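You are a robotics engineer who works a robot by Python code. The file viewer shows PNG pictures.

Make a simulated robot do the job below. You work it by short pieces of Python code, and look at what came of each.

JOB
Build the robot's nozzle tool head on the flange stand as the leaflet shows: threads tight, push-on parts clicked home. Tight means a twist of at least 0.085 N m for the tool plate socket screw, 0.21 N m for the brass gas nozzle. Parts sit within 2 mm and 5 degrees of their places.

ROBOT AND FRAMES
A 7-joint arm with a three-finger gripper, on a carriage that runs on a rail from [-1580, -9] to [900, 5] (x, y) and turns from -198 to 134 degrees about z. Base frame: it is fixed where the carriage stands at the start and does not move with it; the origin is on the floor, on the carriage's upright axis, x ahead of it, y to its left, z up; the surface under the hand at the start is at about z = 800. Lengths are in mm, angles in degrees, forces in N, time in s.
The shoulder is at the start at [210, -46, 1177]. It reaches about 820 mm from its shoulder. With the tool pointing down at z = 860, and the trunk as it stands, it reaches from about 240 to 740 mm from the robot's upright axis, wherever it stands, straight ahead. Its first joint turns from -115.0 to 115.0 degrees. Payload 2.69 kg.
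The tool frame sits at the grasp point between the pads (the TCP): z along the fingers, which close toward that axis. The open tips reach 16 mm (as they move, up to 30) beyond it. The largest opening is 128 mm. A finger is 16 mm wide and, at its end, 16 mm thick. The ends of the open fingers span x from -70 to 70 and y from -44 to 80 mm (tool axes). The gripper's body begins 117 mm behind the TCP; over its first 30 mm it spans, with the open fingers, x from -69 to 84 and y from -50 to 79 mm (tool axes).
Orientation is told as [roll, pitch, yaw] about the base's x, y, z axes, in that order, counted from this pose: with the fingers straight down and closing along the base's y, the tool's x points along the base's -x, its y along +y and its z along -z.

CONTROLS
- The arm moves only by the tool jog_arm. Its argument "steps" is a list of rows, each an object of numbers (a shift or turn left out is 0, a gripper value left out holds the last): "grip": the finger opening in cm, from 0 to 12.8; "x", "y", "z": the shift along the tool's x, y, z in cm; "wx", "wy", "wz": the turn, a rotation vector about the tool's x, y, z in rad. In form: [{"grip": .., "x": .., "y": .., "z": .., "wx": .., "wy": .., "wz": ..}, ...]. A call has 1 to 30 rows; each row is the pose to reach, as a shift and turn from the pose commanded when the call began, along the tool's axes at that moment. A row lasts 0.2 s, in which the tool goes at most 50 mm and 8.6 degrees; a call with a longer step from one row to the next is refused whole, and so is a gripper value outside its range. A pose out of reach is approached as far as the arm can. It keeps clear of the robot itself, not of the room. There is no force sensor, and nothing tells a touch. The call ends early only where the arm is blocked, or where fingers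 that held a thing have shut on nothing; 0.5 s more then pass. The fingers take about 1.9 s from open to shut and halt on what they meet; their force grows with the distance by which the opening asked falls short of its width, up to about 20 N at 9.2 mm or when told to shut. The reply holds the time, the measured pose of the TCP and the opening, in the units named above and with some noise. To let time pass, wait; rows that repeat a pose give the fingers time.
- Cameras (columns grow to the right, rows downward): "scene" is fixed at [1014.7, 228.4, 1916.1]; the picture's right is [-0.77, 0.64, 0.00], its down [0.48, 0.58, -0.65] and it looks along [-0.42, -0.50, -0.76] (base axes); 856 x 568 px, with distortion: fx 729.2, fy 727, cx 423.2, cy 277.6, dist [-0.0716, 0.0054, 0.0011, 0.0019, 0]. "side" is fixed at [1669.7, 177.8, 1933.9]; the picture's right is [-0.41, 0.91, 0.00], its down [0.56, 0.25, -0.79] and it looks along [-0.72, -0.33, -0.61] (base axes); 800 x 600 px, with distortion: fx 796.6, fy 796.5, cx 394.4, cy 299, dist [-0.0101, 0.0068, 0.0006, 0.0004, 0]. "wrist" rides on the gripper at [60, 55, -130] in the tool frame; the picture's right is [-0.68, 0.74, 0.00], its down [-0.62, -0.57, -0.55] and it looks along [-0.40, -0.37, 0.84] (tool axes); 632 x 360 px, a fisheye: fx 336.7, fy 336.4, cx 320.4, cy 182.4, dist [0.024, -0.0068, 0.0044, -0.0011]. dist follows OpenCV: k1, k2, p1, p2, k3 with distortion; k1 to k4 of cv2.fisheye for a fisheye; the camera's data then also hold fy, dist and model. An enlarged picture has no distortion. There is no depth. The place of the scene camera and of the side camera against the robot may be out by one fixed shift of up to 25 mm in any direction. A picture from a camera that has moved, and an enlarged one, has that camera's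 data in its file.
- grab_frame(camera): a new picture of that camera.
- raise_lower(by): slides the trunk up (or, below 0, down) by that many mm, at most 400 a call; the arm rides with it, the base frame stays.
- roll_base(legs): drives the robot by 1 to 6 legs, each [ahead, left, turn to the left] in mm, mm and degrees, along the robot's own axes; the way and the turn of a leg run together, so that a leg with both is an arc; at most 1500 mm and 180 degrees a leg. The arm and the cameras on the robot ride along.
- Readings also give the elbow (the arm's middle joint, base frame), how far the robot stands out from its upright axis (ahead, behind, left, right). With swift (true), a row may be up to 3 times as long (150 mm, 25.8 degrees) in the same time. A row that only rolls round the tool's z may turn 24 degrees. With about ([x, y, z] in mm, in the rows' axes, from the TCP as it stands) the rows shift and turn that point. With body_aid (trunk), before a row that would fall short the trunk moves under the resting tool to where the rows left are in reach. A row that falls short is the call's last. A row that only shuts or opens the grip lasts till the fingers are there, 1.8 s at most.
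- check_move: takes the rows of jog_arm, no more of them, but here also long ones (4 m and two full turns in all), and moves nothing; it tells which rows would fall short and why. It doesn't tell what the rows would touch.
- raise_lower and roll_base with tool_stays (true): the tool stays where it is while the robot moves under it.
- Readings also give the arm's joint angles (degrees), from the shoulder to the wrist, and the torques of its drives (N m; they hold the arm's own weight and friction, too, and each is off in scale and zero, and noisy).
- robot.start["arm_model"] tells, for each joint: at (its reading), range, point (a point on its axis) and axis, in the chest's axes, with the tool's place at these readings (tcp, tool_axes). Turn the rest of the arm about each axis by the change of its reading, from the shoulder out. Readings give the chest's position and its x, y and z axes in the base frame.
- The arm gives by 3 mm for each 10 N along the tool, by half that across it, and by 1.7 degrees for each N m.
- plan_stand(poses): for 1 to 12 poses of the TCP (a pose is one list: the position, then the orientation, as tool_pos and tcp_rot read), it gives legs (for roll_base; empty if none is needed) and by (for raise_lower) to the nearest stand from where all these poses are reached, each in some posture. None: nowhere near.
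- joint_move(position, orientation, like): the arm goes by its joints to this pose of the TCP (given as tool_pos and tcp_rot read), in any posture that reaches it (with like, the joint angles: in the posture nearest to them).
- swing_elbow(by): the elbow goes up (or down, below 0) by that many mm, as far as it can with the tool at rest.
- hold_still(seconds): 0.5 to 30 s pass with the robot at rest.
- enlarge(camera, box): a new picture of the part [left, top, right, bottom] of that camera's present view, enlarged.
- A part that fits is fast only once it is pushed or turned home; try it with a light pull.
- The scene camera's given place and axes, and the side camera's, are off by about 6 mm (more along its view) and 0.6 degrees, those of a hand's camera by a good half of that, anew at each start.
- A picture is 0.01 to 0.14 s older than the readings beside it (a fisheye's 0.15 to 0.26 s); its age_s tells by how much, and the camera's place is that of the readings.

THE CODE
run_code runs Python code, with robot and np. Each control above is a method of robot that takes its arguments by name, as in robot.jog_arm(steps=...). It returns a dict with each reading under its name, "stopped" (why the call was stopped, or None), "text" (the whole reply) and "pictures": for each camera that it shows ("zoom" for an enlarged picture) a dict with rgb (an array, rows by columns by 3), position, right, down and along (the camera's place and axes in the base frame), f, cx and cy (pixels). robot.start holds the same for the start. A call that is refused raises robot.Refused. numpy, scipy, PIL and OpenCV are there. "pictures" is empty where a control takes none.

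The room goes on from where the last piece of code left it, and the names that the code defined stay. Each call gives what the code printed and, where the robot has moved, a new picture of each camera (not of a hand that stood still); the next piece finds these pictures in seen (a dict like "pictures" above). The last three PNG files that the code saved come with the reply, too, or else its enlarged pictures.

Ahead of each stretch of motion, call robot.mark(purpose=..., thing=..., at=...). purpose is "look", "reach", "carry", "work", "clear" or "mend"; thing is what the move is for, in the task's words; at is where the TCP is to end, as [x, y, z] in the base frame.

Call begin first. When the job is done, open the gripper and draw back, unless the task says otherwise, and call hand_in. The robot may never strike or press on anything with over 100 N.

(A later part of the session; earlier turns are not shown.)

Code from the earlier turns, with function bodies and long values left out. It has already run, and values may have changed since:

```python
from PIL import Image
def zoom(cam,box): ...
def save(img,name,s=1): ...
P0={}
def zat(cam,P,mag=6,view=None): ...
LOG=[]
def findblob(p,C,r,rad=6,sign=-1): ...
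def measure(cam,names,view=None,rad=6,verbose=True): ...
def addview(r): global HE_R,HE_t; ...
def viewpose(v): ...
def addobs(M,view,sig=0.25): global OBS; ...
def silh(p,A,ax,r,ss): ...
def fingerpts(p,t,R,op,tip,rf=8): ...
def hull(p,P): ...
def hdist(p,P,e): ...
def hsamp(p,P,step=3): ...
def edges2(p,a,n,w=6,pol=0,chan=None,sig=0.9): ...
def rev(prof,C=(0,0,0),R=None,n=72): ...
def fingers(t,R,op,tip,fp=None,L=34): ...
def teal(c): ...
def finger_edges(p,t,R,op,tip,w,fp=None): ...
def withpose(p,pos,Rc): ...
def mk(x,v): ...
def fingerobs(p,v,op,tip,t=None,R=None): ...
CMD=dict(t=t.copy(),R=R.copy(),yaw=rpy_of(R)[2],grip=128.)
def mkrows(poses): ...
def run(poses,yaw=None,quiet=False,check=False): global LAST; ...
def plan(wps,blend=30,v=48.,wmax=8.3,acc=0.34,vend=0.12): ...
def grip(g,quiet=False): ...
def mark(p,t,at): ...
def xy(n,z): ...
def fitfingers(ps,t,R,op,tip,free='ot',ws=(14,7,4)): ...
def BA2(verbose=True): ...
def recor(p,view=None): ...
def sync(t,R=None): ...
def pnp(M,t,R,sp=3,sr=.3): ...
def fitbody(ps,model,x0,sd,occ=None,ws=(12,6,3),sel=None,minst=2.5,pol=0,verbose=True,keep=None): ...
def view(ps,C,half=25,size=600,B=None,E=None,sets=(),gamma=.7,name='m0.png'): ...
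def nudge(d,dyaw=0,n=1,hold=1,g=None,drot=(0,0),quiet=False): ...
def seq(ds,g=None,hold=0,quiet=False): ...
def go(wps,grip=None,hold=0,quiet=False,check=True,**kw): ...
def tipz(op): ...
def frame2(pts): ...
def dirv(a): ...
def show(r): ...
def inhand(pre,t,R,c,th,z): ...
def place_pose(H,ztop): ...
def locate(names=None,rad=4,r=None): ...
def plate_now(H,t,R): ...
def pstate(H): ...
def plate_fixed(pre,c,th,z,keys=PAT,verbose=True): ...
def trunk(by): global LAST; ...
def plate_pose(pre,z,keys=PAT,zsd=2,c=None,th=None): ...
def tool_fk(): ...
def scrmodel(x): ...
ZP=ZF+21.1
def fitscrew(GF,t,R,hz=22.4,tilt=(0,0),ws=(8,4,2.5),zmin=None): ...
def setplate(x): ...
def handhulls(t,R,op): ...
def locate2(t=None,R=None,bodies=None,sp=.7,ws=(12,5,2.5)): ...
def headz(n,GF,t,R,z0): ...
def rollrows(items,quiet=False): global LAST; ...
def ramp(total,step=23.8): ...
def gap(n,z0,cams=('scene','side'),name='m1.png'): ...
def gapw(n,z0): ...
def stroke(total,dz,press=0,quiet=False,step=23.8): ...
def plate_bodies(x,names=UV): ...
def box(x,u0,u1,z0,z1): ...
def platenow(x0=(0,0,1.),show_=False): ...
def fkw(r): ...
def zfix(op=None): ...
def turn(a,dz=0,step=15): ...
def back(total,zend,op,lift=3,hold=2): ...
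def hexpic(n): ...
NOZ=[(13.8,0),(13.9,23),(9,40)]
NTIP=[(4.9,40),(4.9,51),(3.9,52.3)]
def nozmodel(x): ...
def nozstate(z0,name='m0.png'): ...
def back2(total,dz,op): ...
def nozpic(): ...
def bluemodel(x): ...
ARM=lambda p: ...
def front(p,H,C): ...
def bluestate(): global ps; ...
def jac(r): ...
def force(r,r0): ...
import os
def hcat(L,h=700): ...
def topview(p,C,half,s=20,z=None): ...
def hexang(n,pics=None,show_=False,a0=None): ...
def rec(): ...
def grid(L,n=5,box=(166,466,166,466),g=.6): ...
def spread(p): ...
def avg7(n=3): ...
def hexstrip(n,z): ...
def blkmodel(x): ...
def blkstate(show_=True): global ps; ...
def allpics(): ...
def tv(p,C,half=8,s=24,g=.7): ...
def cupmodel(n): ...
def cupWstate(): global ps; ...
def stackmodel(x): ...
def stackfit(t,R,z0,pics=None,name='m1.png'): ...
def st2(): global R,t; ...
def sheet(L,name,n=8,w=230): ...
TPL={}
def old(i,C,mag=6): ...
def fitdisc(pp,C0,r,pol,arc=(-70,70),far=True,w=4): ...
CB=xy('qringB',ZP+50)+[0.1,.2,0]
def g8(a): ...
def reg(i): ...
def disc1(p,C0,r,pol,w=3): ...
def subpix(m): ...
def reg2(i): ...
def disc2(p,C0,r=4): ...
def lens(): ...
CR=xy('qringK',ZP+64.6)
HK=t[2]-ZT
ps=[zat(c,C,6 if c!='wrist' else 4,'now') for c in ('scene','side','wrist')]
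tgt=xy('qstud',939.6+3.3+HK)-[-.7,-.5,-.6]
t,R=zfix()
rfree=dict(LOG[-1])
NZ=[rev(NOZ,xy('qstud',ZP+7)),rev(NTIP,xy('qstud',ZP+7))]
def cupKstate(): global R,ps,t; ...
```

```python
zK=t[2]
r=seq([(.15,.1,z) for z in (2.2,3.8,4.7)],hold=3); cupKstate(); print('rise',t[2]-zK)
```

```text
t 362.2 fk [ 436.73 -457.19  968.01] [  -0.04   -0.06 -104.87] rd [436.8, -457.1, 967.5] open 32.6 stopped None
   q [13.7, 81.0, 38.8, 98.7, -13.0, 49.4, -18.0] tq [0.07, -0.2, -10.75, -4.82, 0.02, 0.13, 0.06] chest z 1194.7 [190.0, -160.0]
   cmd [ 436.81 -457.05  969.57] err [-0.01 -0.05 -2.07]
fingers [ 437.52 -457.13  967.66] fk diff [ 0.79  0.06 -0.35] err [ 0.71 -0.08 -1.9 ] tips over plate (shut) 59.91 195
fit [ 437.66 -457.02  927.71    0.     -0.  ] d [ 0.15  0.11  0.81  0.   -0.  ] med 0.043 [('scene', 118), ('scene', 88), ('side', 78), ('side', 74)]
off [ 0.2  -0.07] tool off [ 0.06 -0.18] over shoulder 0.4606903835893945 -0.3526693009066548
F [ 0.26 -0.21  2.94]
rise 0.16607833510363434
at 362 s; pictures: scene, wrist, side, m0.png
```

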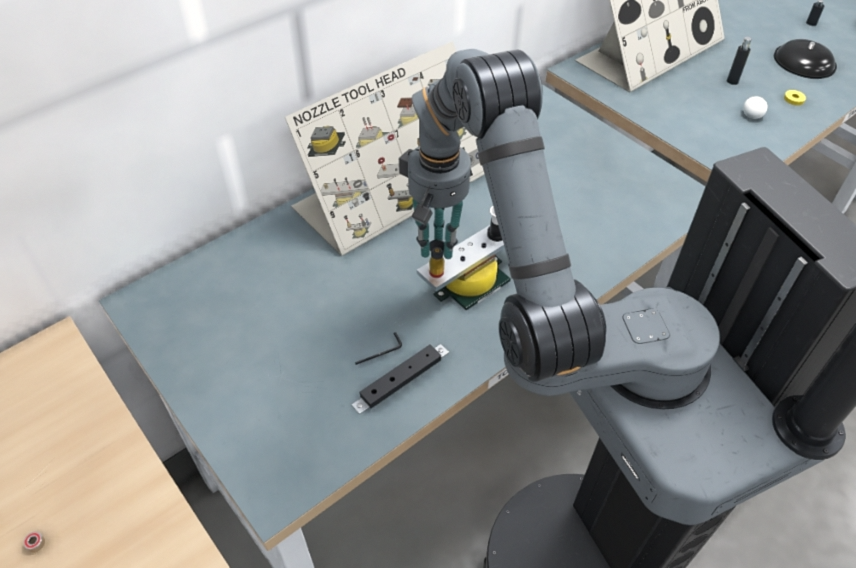

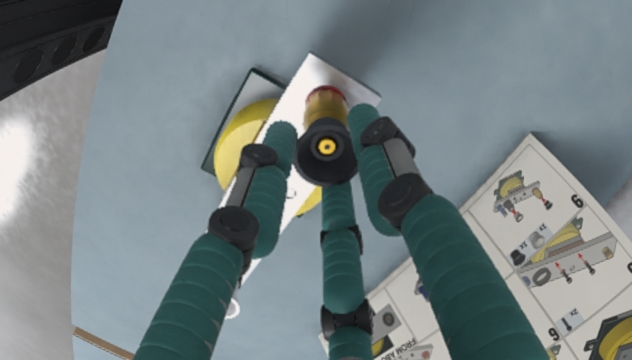

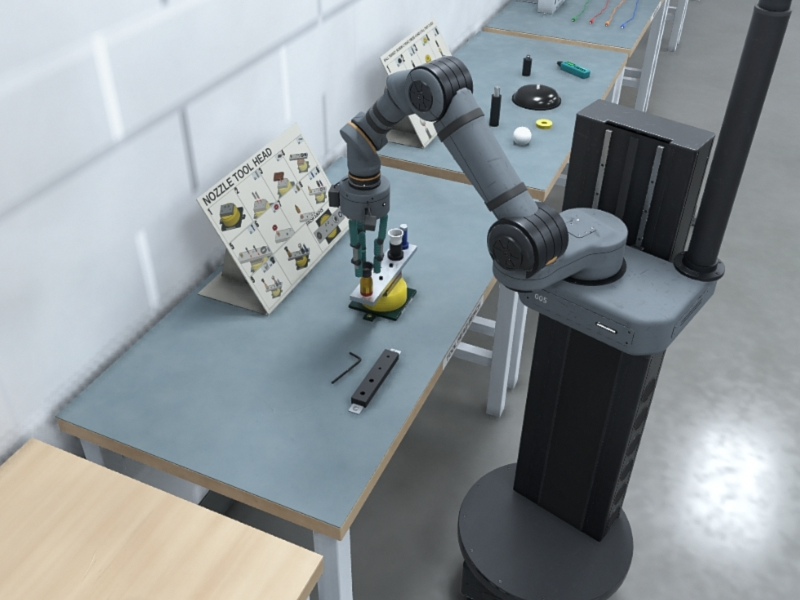

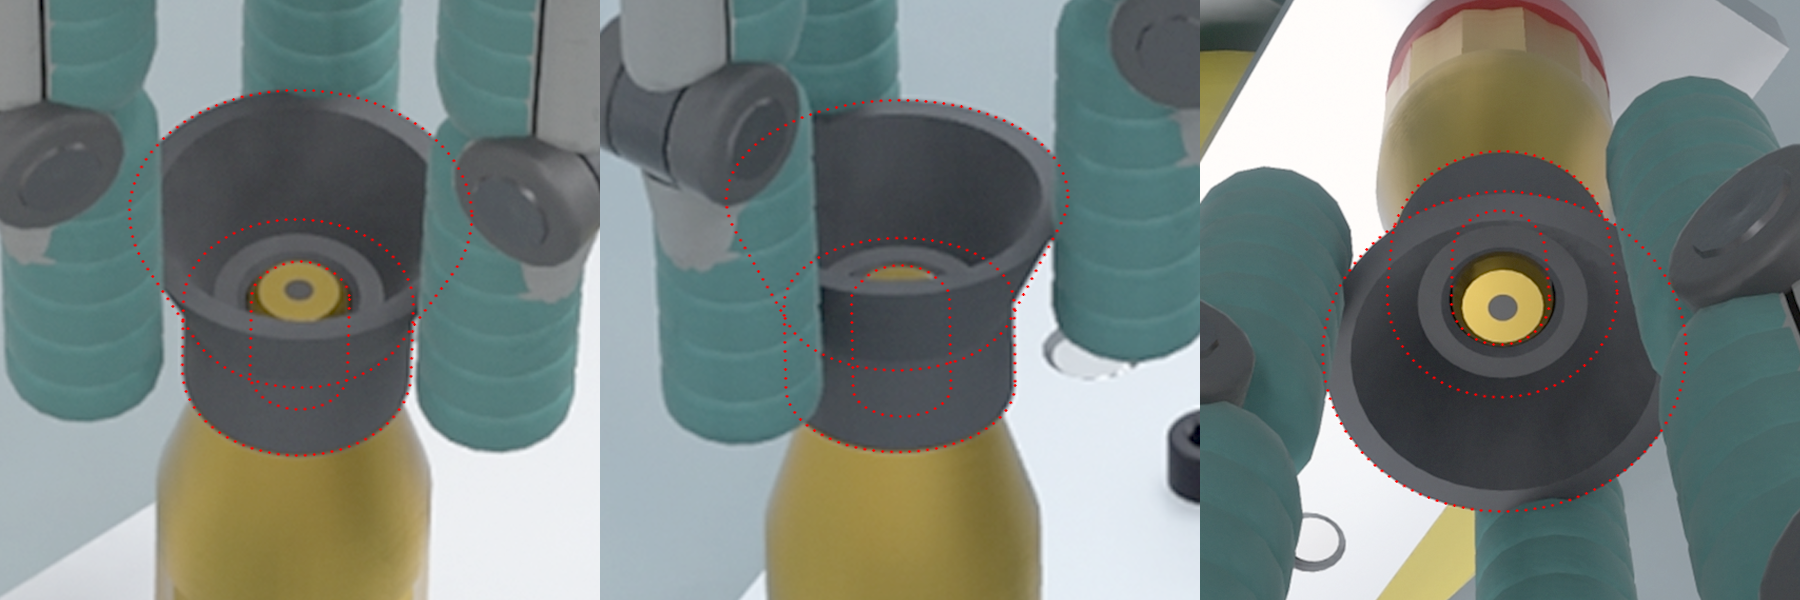

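```python
r=seq([(0,0,-1.8),(0,0,-2.8)],hold=1,quiet=True)
mark('clear','black cup (push-on part)',[450,-400,1090])
r=grip(50); cupKstate()
```

```text
t 363.7 fk [ 436.94 -456.6   965.75] [  -0.03    0.08 -104.94] rd [437.6, -458.1, 966.5] open 50.0 stopped None
   q [13.7, 81.0, 39.2, 98.8, -12.9, 49.0, -17.8] tq [-0.42, 0.33, -10.14, -3.77, 0.05, -0.02, 0.0] chest z 1194.5 [190.0, -160.0]
   cmd [ 436.81 -457.05  966.77] err [ 0.79 -1.05 -0.27]
fingers [ 437.38 -457.11  965.59] fk diff [ 0.44 -0.51 -0.16] err [ 0.57 -0.05 -1.17] tips over plate (shut) 57.84 275
fit [ 437.83 -456.91  925.24   -0.      0.  ] d [ 0.45  0.2   0.42 -0.    0.  ] med 0.109 [('scene', 33), ('scene', 82), ('side', 36), ('side', 46)]
off [0.37 0.04] tool off [-0.08 -0.15] over shoulder -2.006823533306374 -2.422992852971447
F [ 0.11 -0.36  0.33]
at 364 s; pictures: scene, wrist, side, m0.png
```

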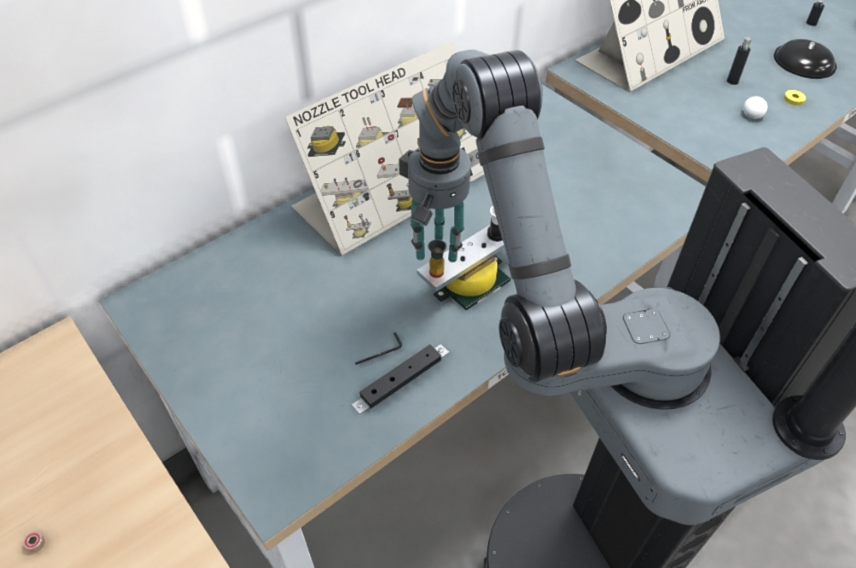

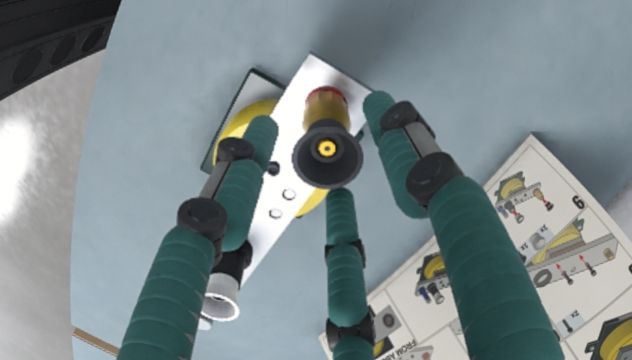

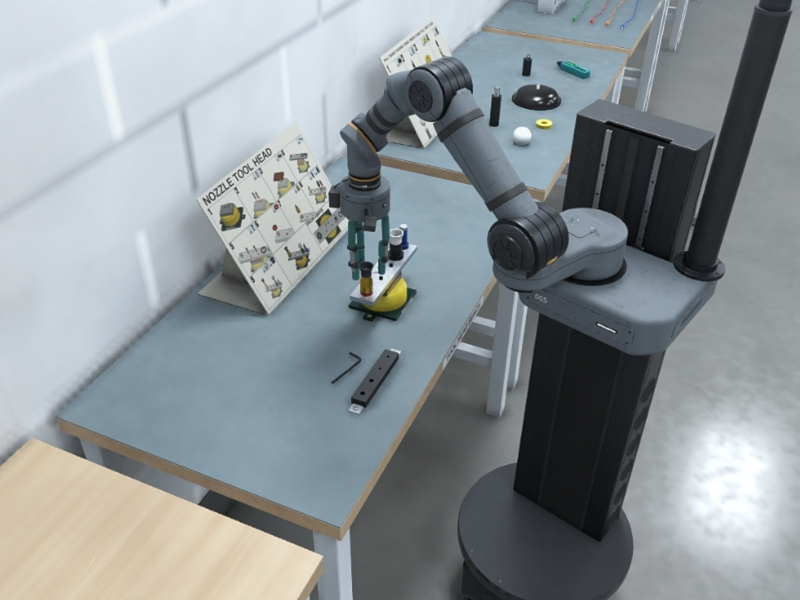

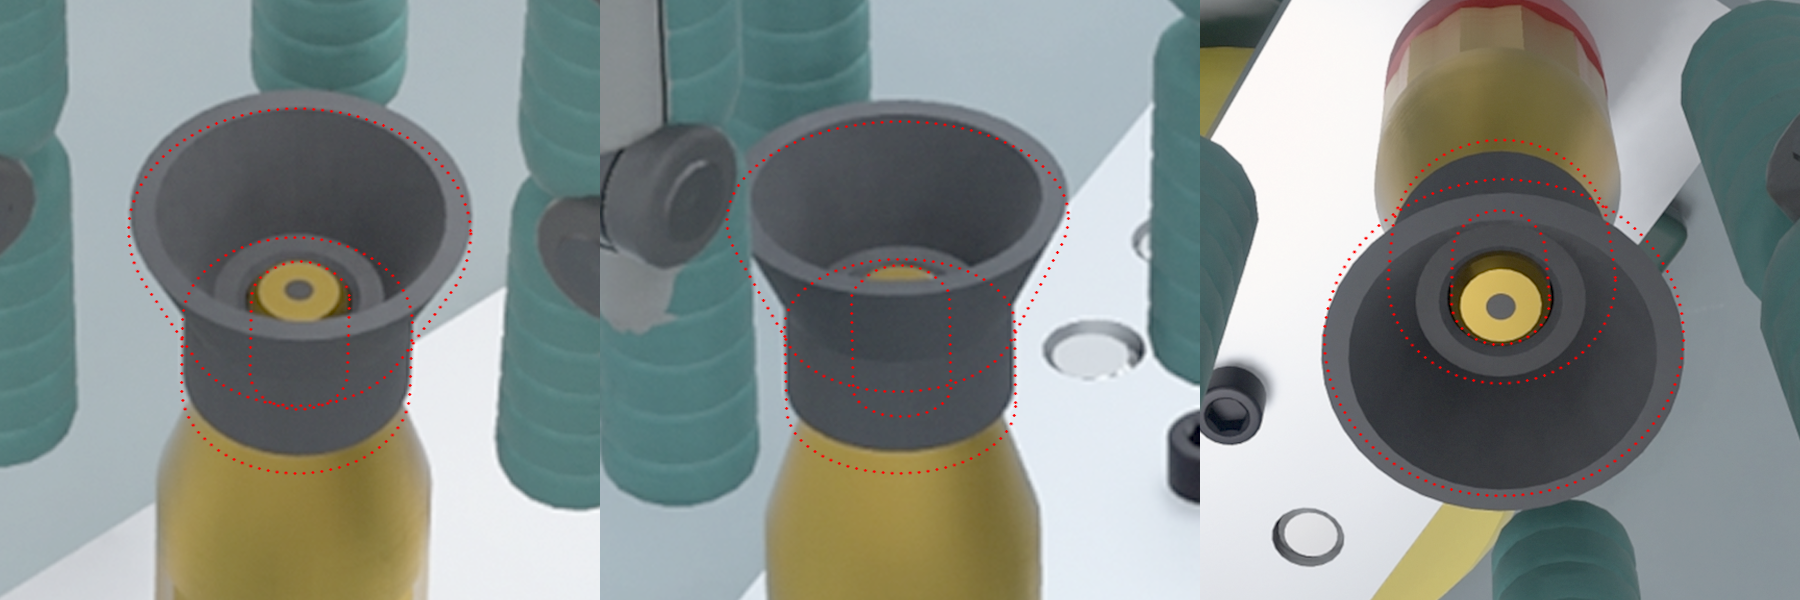

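```python
mark('clear','finished nozzle tool head',[520,-400,1100])
r=go([(xy(CMD['t'],1030),None,None),([520,-400,1100],None,100)],blend=[30],hold=2)
def two(C,mag=8): return [zat(c,C,mag,'now') for c in ('scene','side')]
pK=two(xy('qstud',938)); x=fitbody(pK,cupmodel('cupK'),[437.66,-457.02,927.7,0,0],[.4,.4,.4,.02,.02],ws=(6,4,3)); BK=fitbody.B
pp=lens(); print('white rim',fitdisc(pp[:1],CR,15,1,arc=(-60,20))[0])
pB_=two(xy('qringB',912),6); print('blue (home is -0.13 -0.02 0.17)',fitdisc(pB_,CB,8.9,-1,far=False,arc=(-40,40)))
for n in ('qS1','qS2'): hexang(n); gap(n,0.1)
C=np.array([345,-458,895.]); pA=two(C,4.5)
view(pA,C,half=125,size=950,name='m0.png',gamma=.8)
view(pK+pp,xy('qstud',938),half=30,size=450,name='m2.png')
view(pB_,xy('qringB',915)+[22,0,0],half=50,size=700,B=bluemodel([*P0['qringB'][:2],ZP,0,0])+cupmodel('cupW')([*P0['qringK'][:2],ZP+40.3,0,0]),name='m1.png')
save(hcat([zoom('scene',[380,172,430,217]),zoom('scene',[428,140,492,195])],600),'m2.png')
```

```text
t 365.7 fk [ 519.34 -401.55 1099.8 ] [   0.08    0.17 -104.9 ] rd [519.8, -401.8, 1099.6] open 99.6 stopped None
   q [7.9, 77.0, 15.6, 103.3, -19.9, 72.1, -15.3] tq [0.28, 0.39, -7.53, -4.87, 0.09, 0.15, 0.0] chest z 1194.6 [190.0, -160.0]
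   cmd [ 520. -400. 1100.] err [-0.2 -1.8 -0.4]
fit [ 437.66 -457.01  927.74   -0.     -0.  ] d [ 0.    0.01  0.04 -0.   -0.  ] med 0.032 [('scene', 118), ('scene', 204), ('side', 106), ('side', 171)]
lens [-6.97 -6.36 -8.99] (np.float64(0.0716050979285785), [50, 23]) scene only [-0.07 -0.04 -0.08]
white rim [-0.12  0.12 -0.12]
blue (home is -0.13 -0.02 0.17) (array([-3.81,  0.36,  0.23]), np.float64(0.10440485753320627), [3, 0])
qS1 scene centre [ 379.02 -449.71] corner at 17.5 AF 5.21
qS1 side centre [ 379.28 -449.88] corner at 6.6 AF 5.11
fit [ 379.47 -449.95  880.43] d [ 0.16 -0.01  0.08] med 0.027 [('scene', 72), ('side', 60)]
qS1 gap under head 0.18
qS2 scene centre [ 325.08 -450.1 ] corner at 32.2 AF 5.27
qS2 side centre [ 325.32 -450.14] corner at 29.0 AF 4.99
fit [ 325.25 -450.33  880.29] d [ 0.01 -0.05 -0.06] med 0.024 [('scene', 71), ('side', 55)]
qS2 gap under head 0.04
at 366 s; pictures: scene, wrist, side, m0.png, m1.png, m2.png
```

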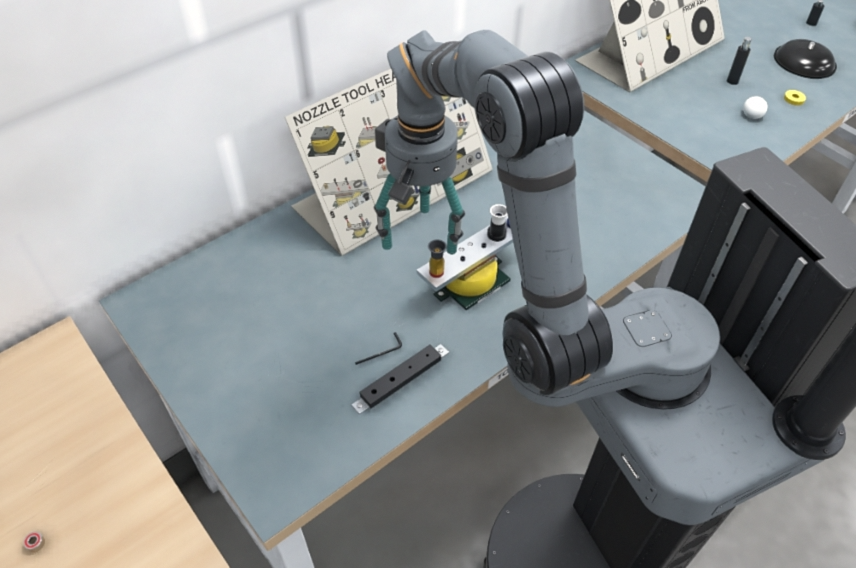

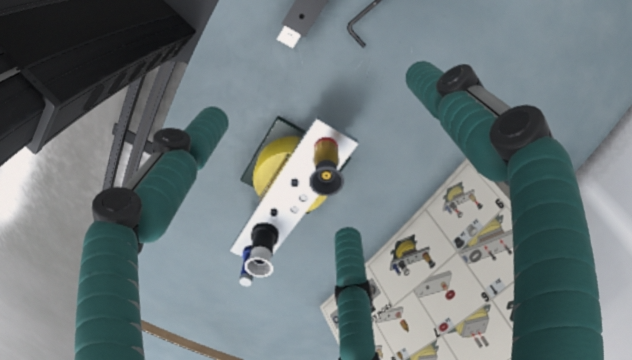

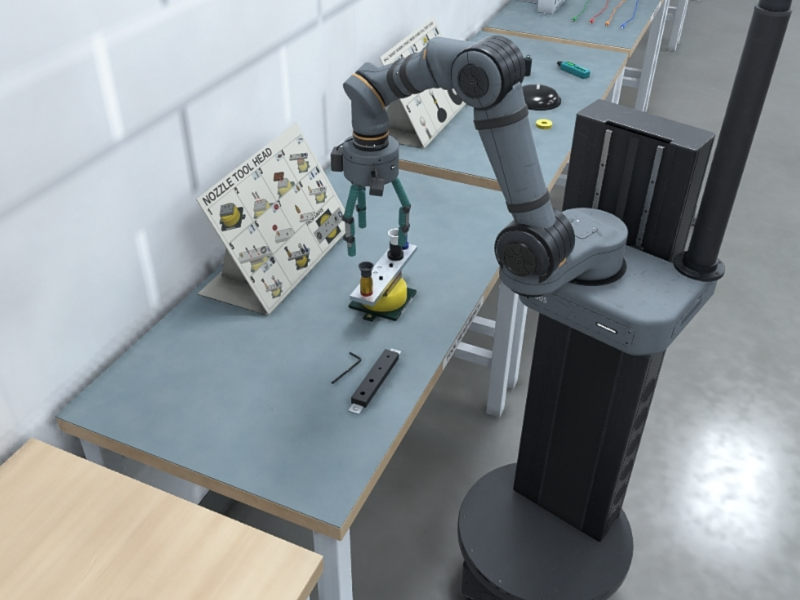

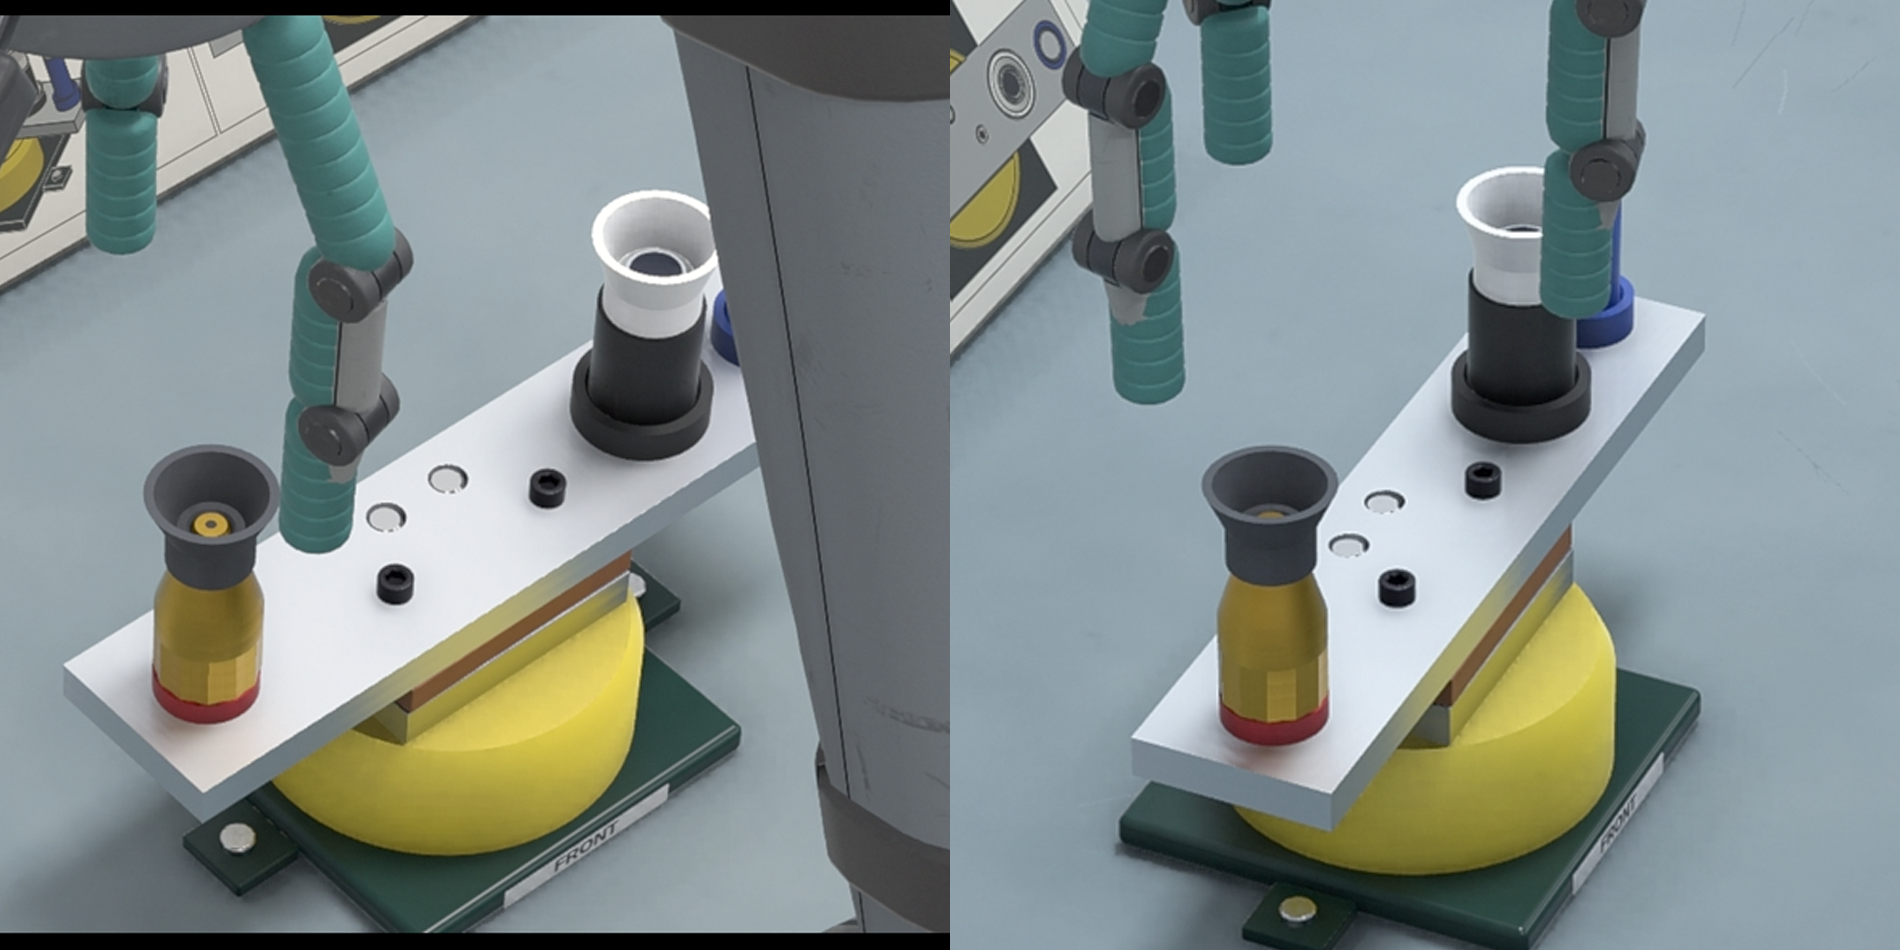

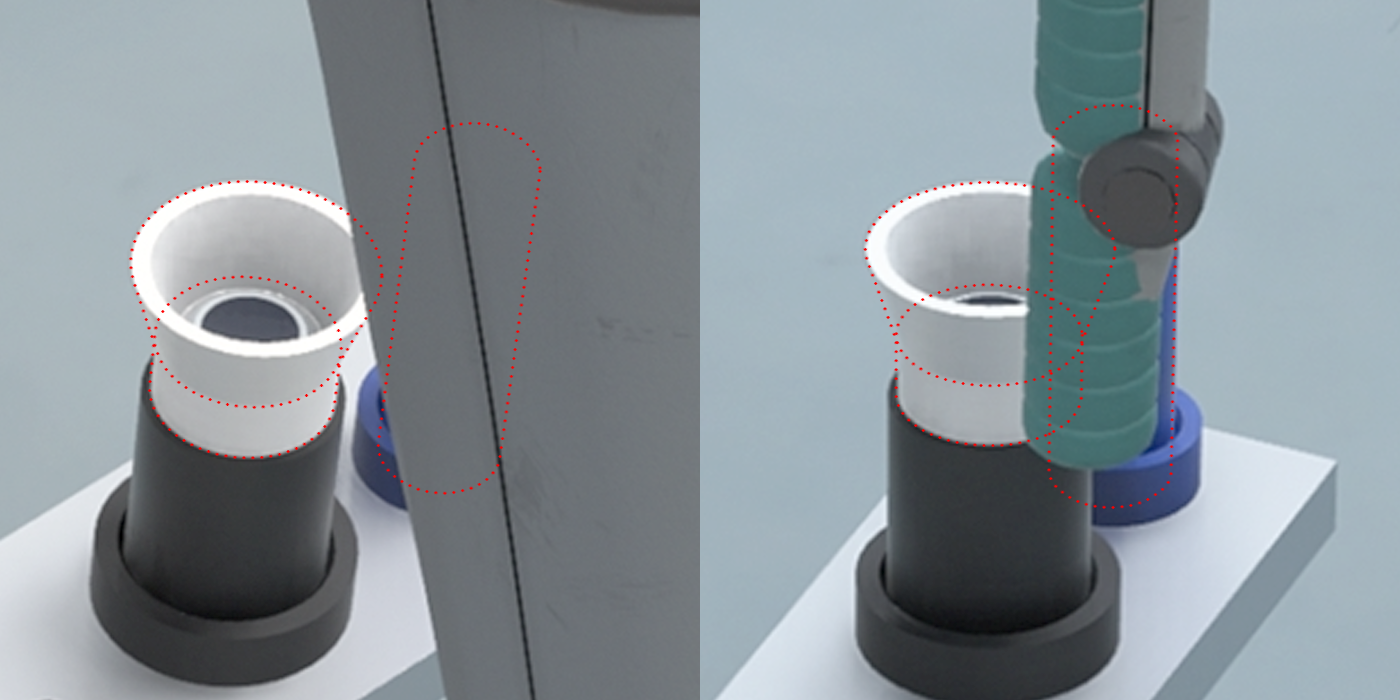

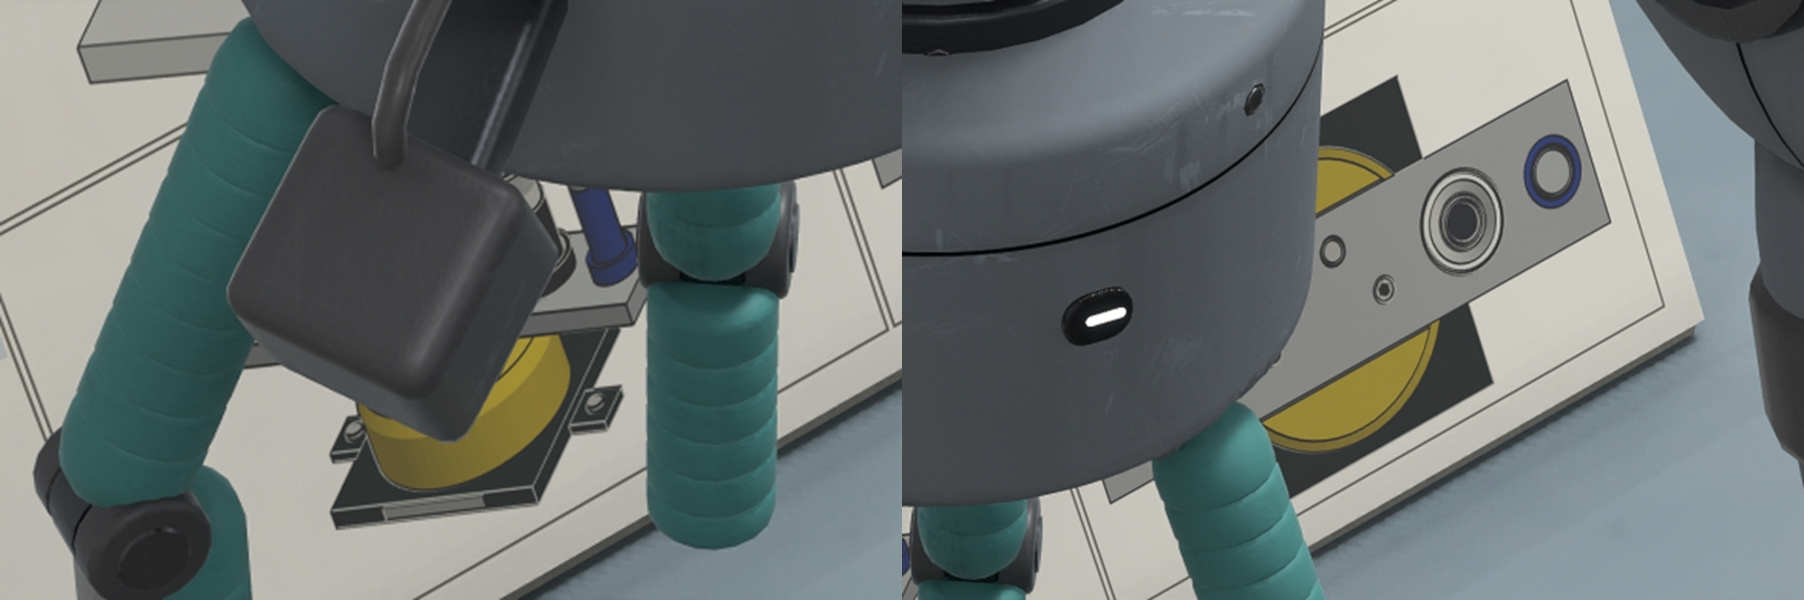

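```python
fs=sorted([f for f in os.listdir('pics') if f.endswith('zoom.png')],key=lambda f:int(f.split('_')[0]))
ZF_=[(int(f.split('_')[0]),Image.open('pics/'+f).size,f) for f in fs]
tp=TPL[(tuple(np.round(xy('qringK',930),2)),6)]
for i,s,f in [z_ for z_ in ZF_ if z_[1][0]>850][-36:]:
    try: q=old(i,xy('qringK',930))
    except Exception: continue
    a,b=g8(q[1]['rgb'])[430:520,230:360],g8(tp[1]['rgb'])[430:520,230:360]
    if np.corrcoef(a.ravel(),b.ravel())[0,1]>.85: print(i,'blue',fitdisc(q,CB,8.9,-1,far=False,arc=(-40,40)))
tool_fk()
ims=[]
for n in('qS1','qS2'):
    for c in('scene','side','wrist'): ims.append(tv(zat(c,xy(n,ZP+6),12 if c!='wrist' else 6,'now'),xy(n,ZP+5.6),6.5,23,.45))
save(np.hstack(ims),'m0.png')
pw=zat('wrist',[340,-458,900],3.2,'now'); save(pw,'m1.png',1.5)
```

```text
2702 blue (array([ 0.19,  5.81, -4.36]), np.float64(0.13344124777705613), [0, 11])
2706 blue (array([ 0.13,  2.97, -3.61]), np.float64(0.10823601192248322), [0, 9])
2724 blue (array([-0.15,  0.05,  0.24]), np.float64(0.04563728686324886), [0, 34])
2728 blue (array([-0.15,  0.04,  0.23]), np.float64(0.04292668868015426), [0, 34])
2739 blue (array([-0.03,  0.17,  0.35]), np.float64(0.027909618869191632), [50, 36])
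at 366 s; pictures: m0.png, m1.png
```

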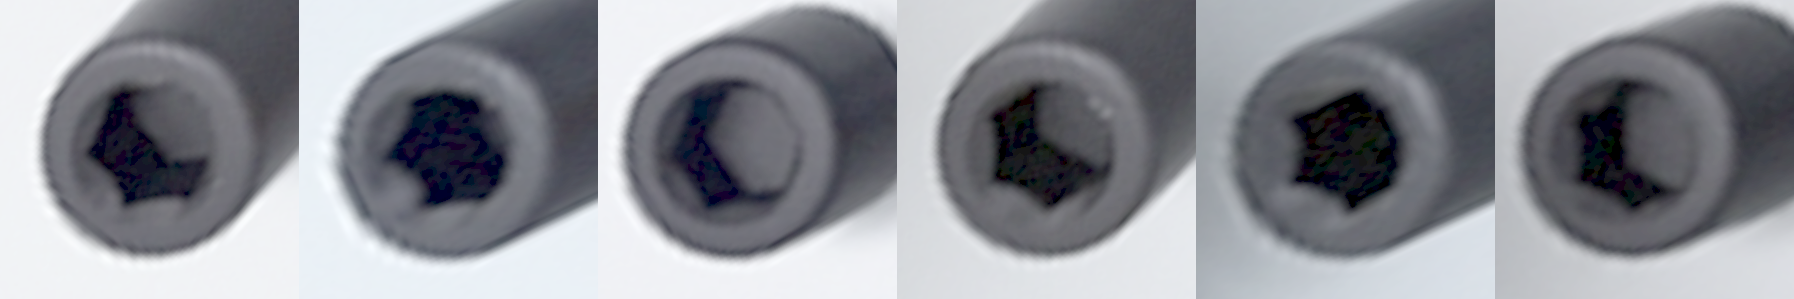

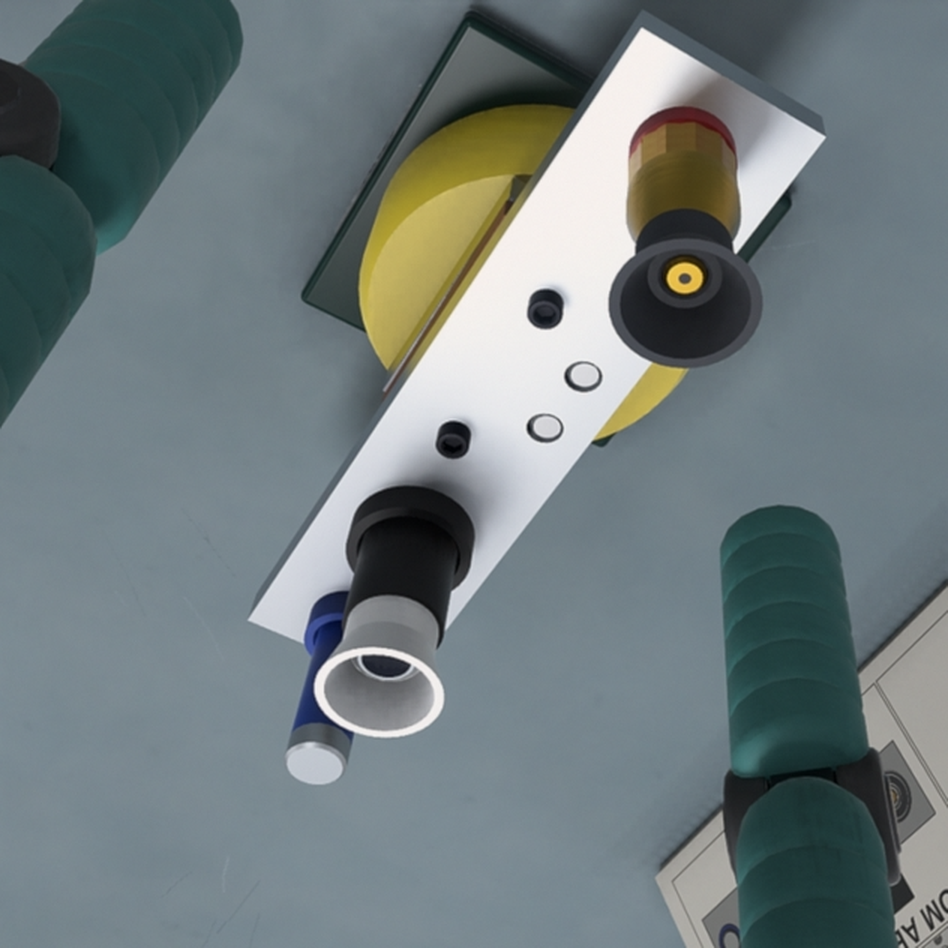

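Request:
hand_in()

```text
Handed in.
```

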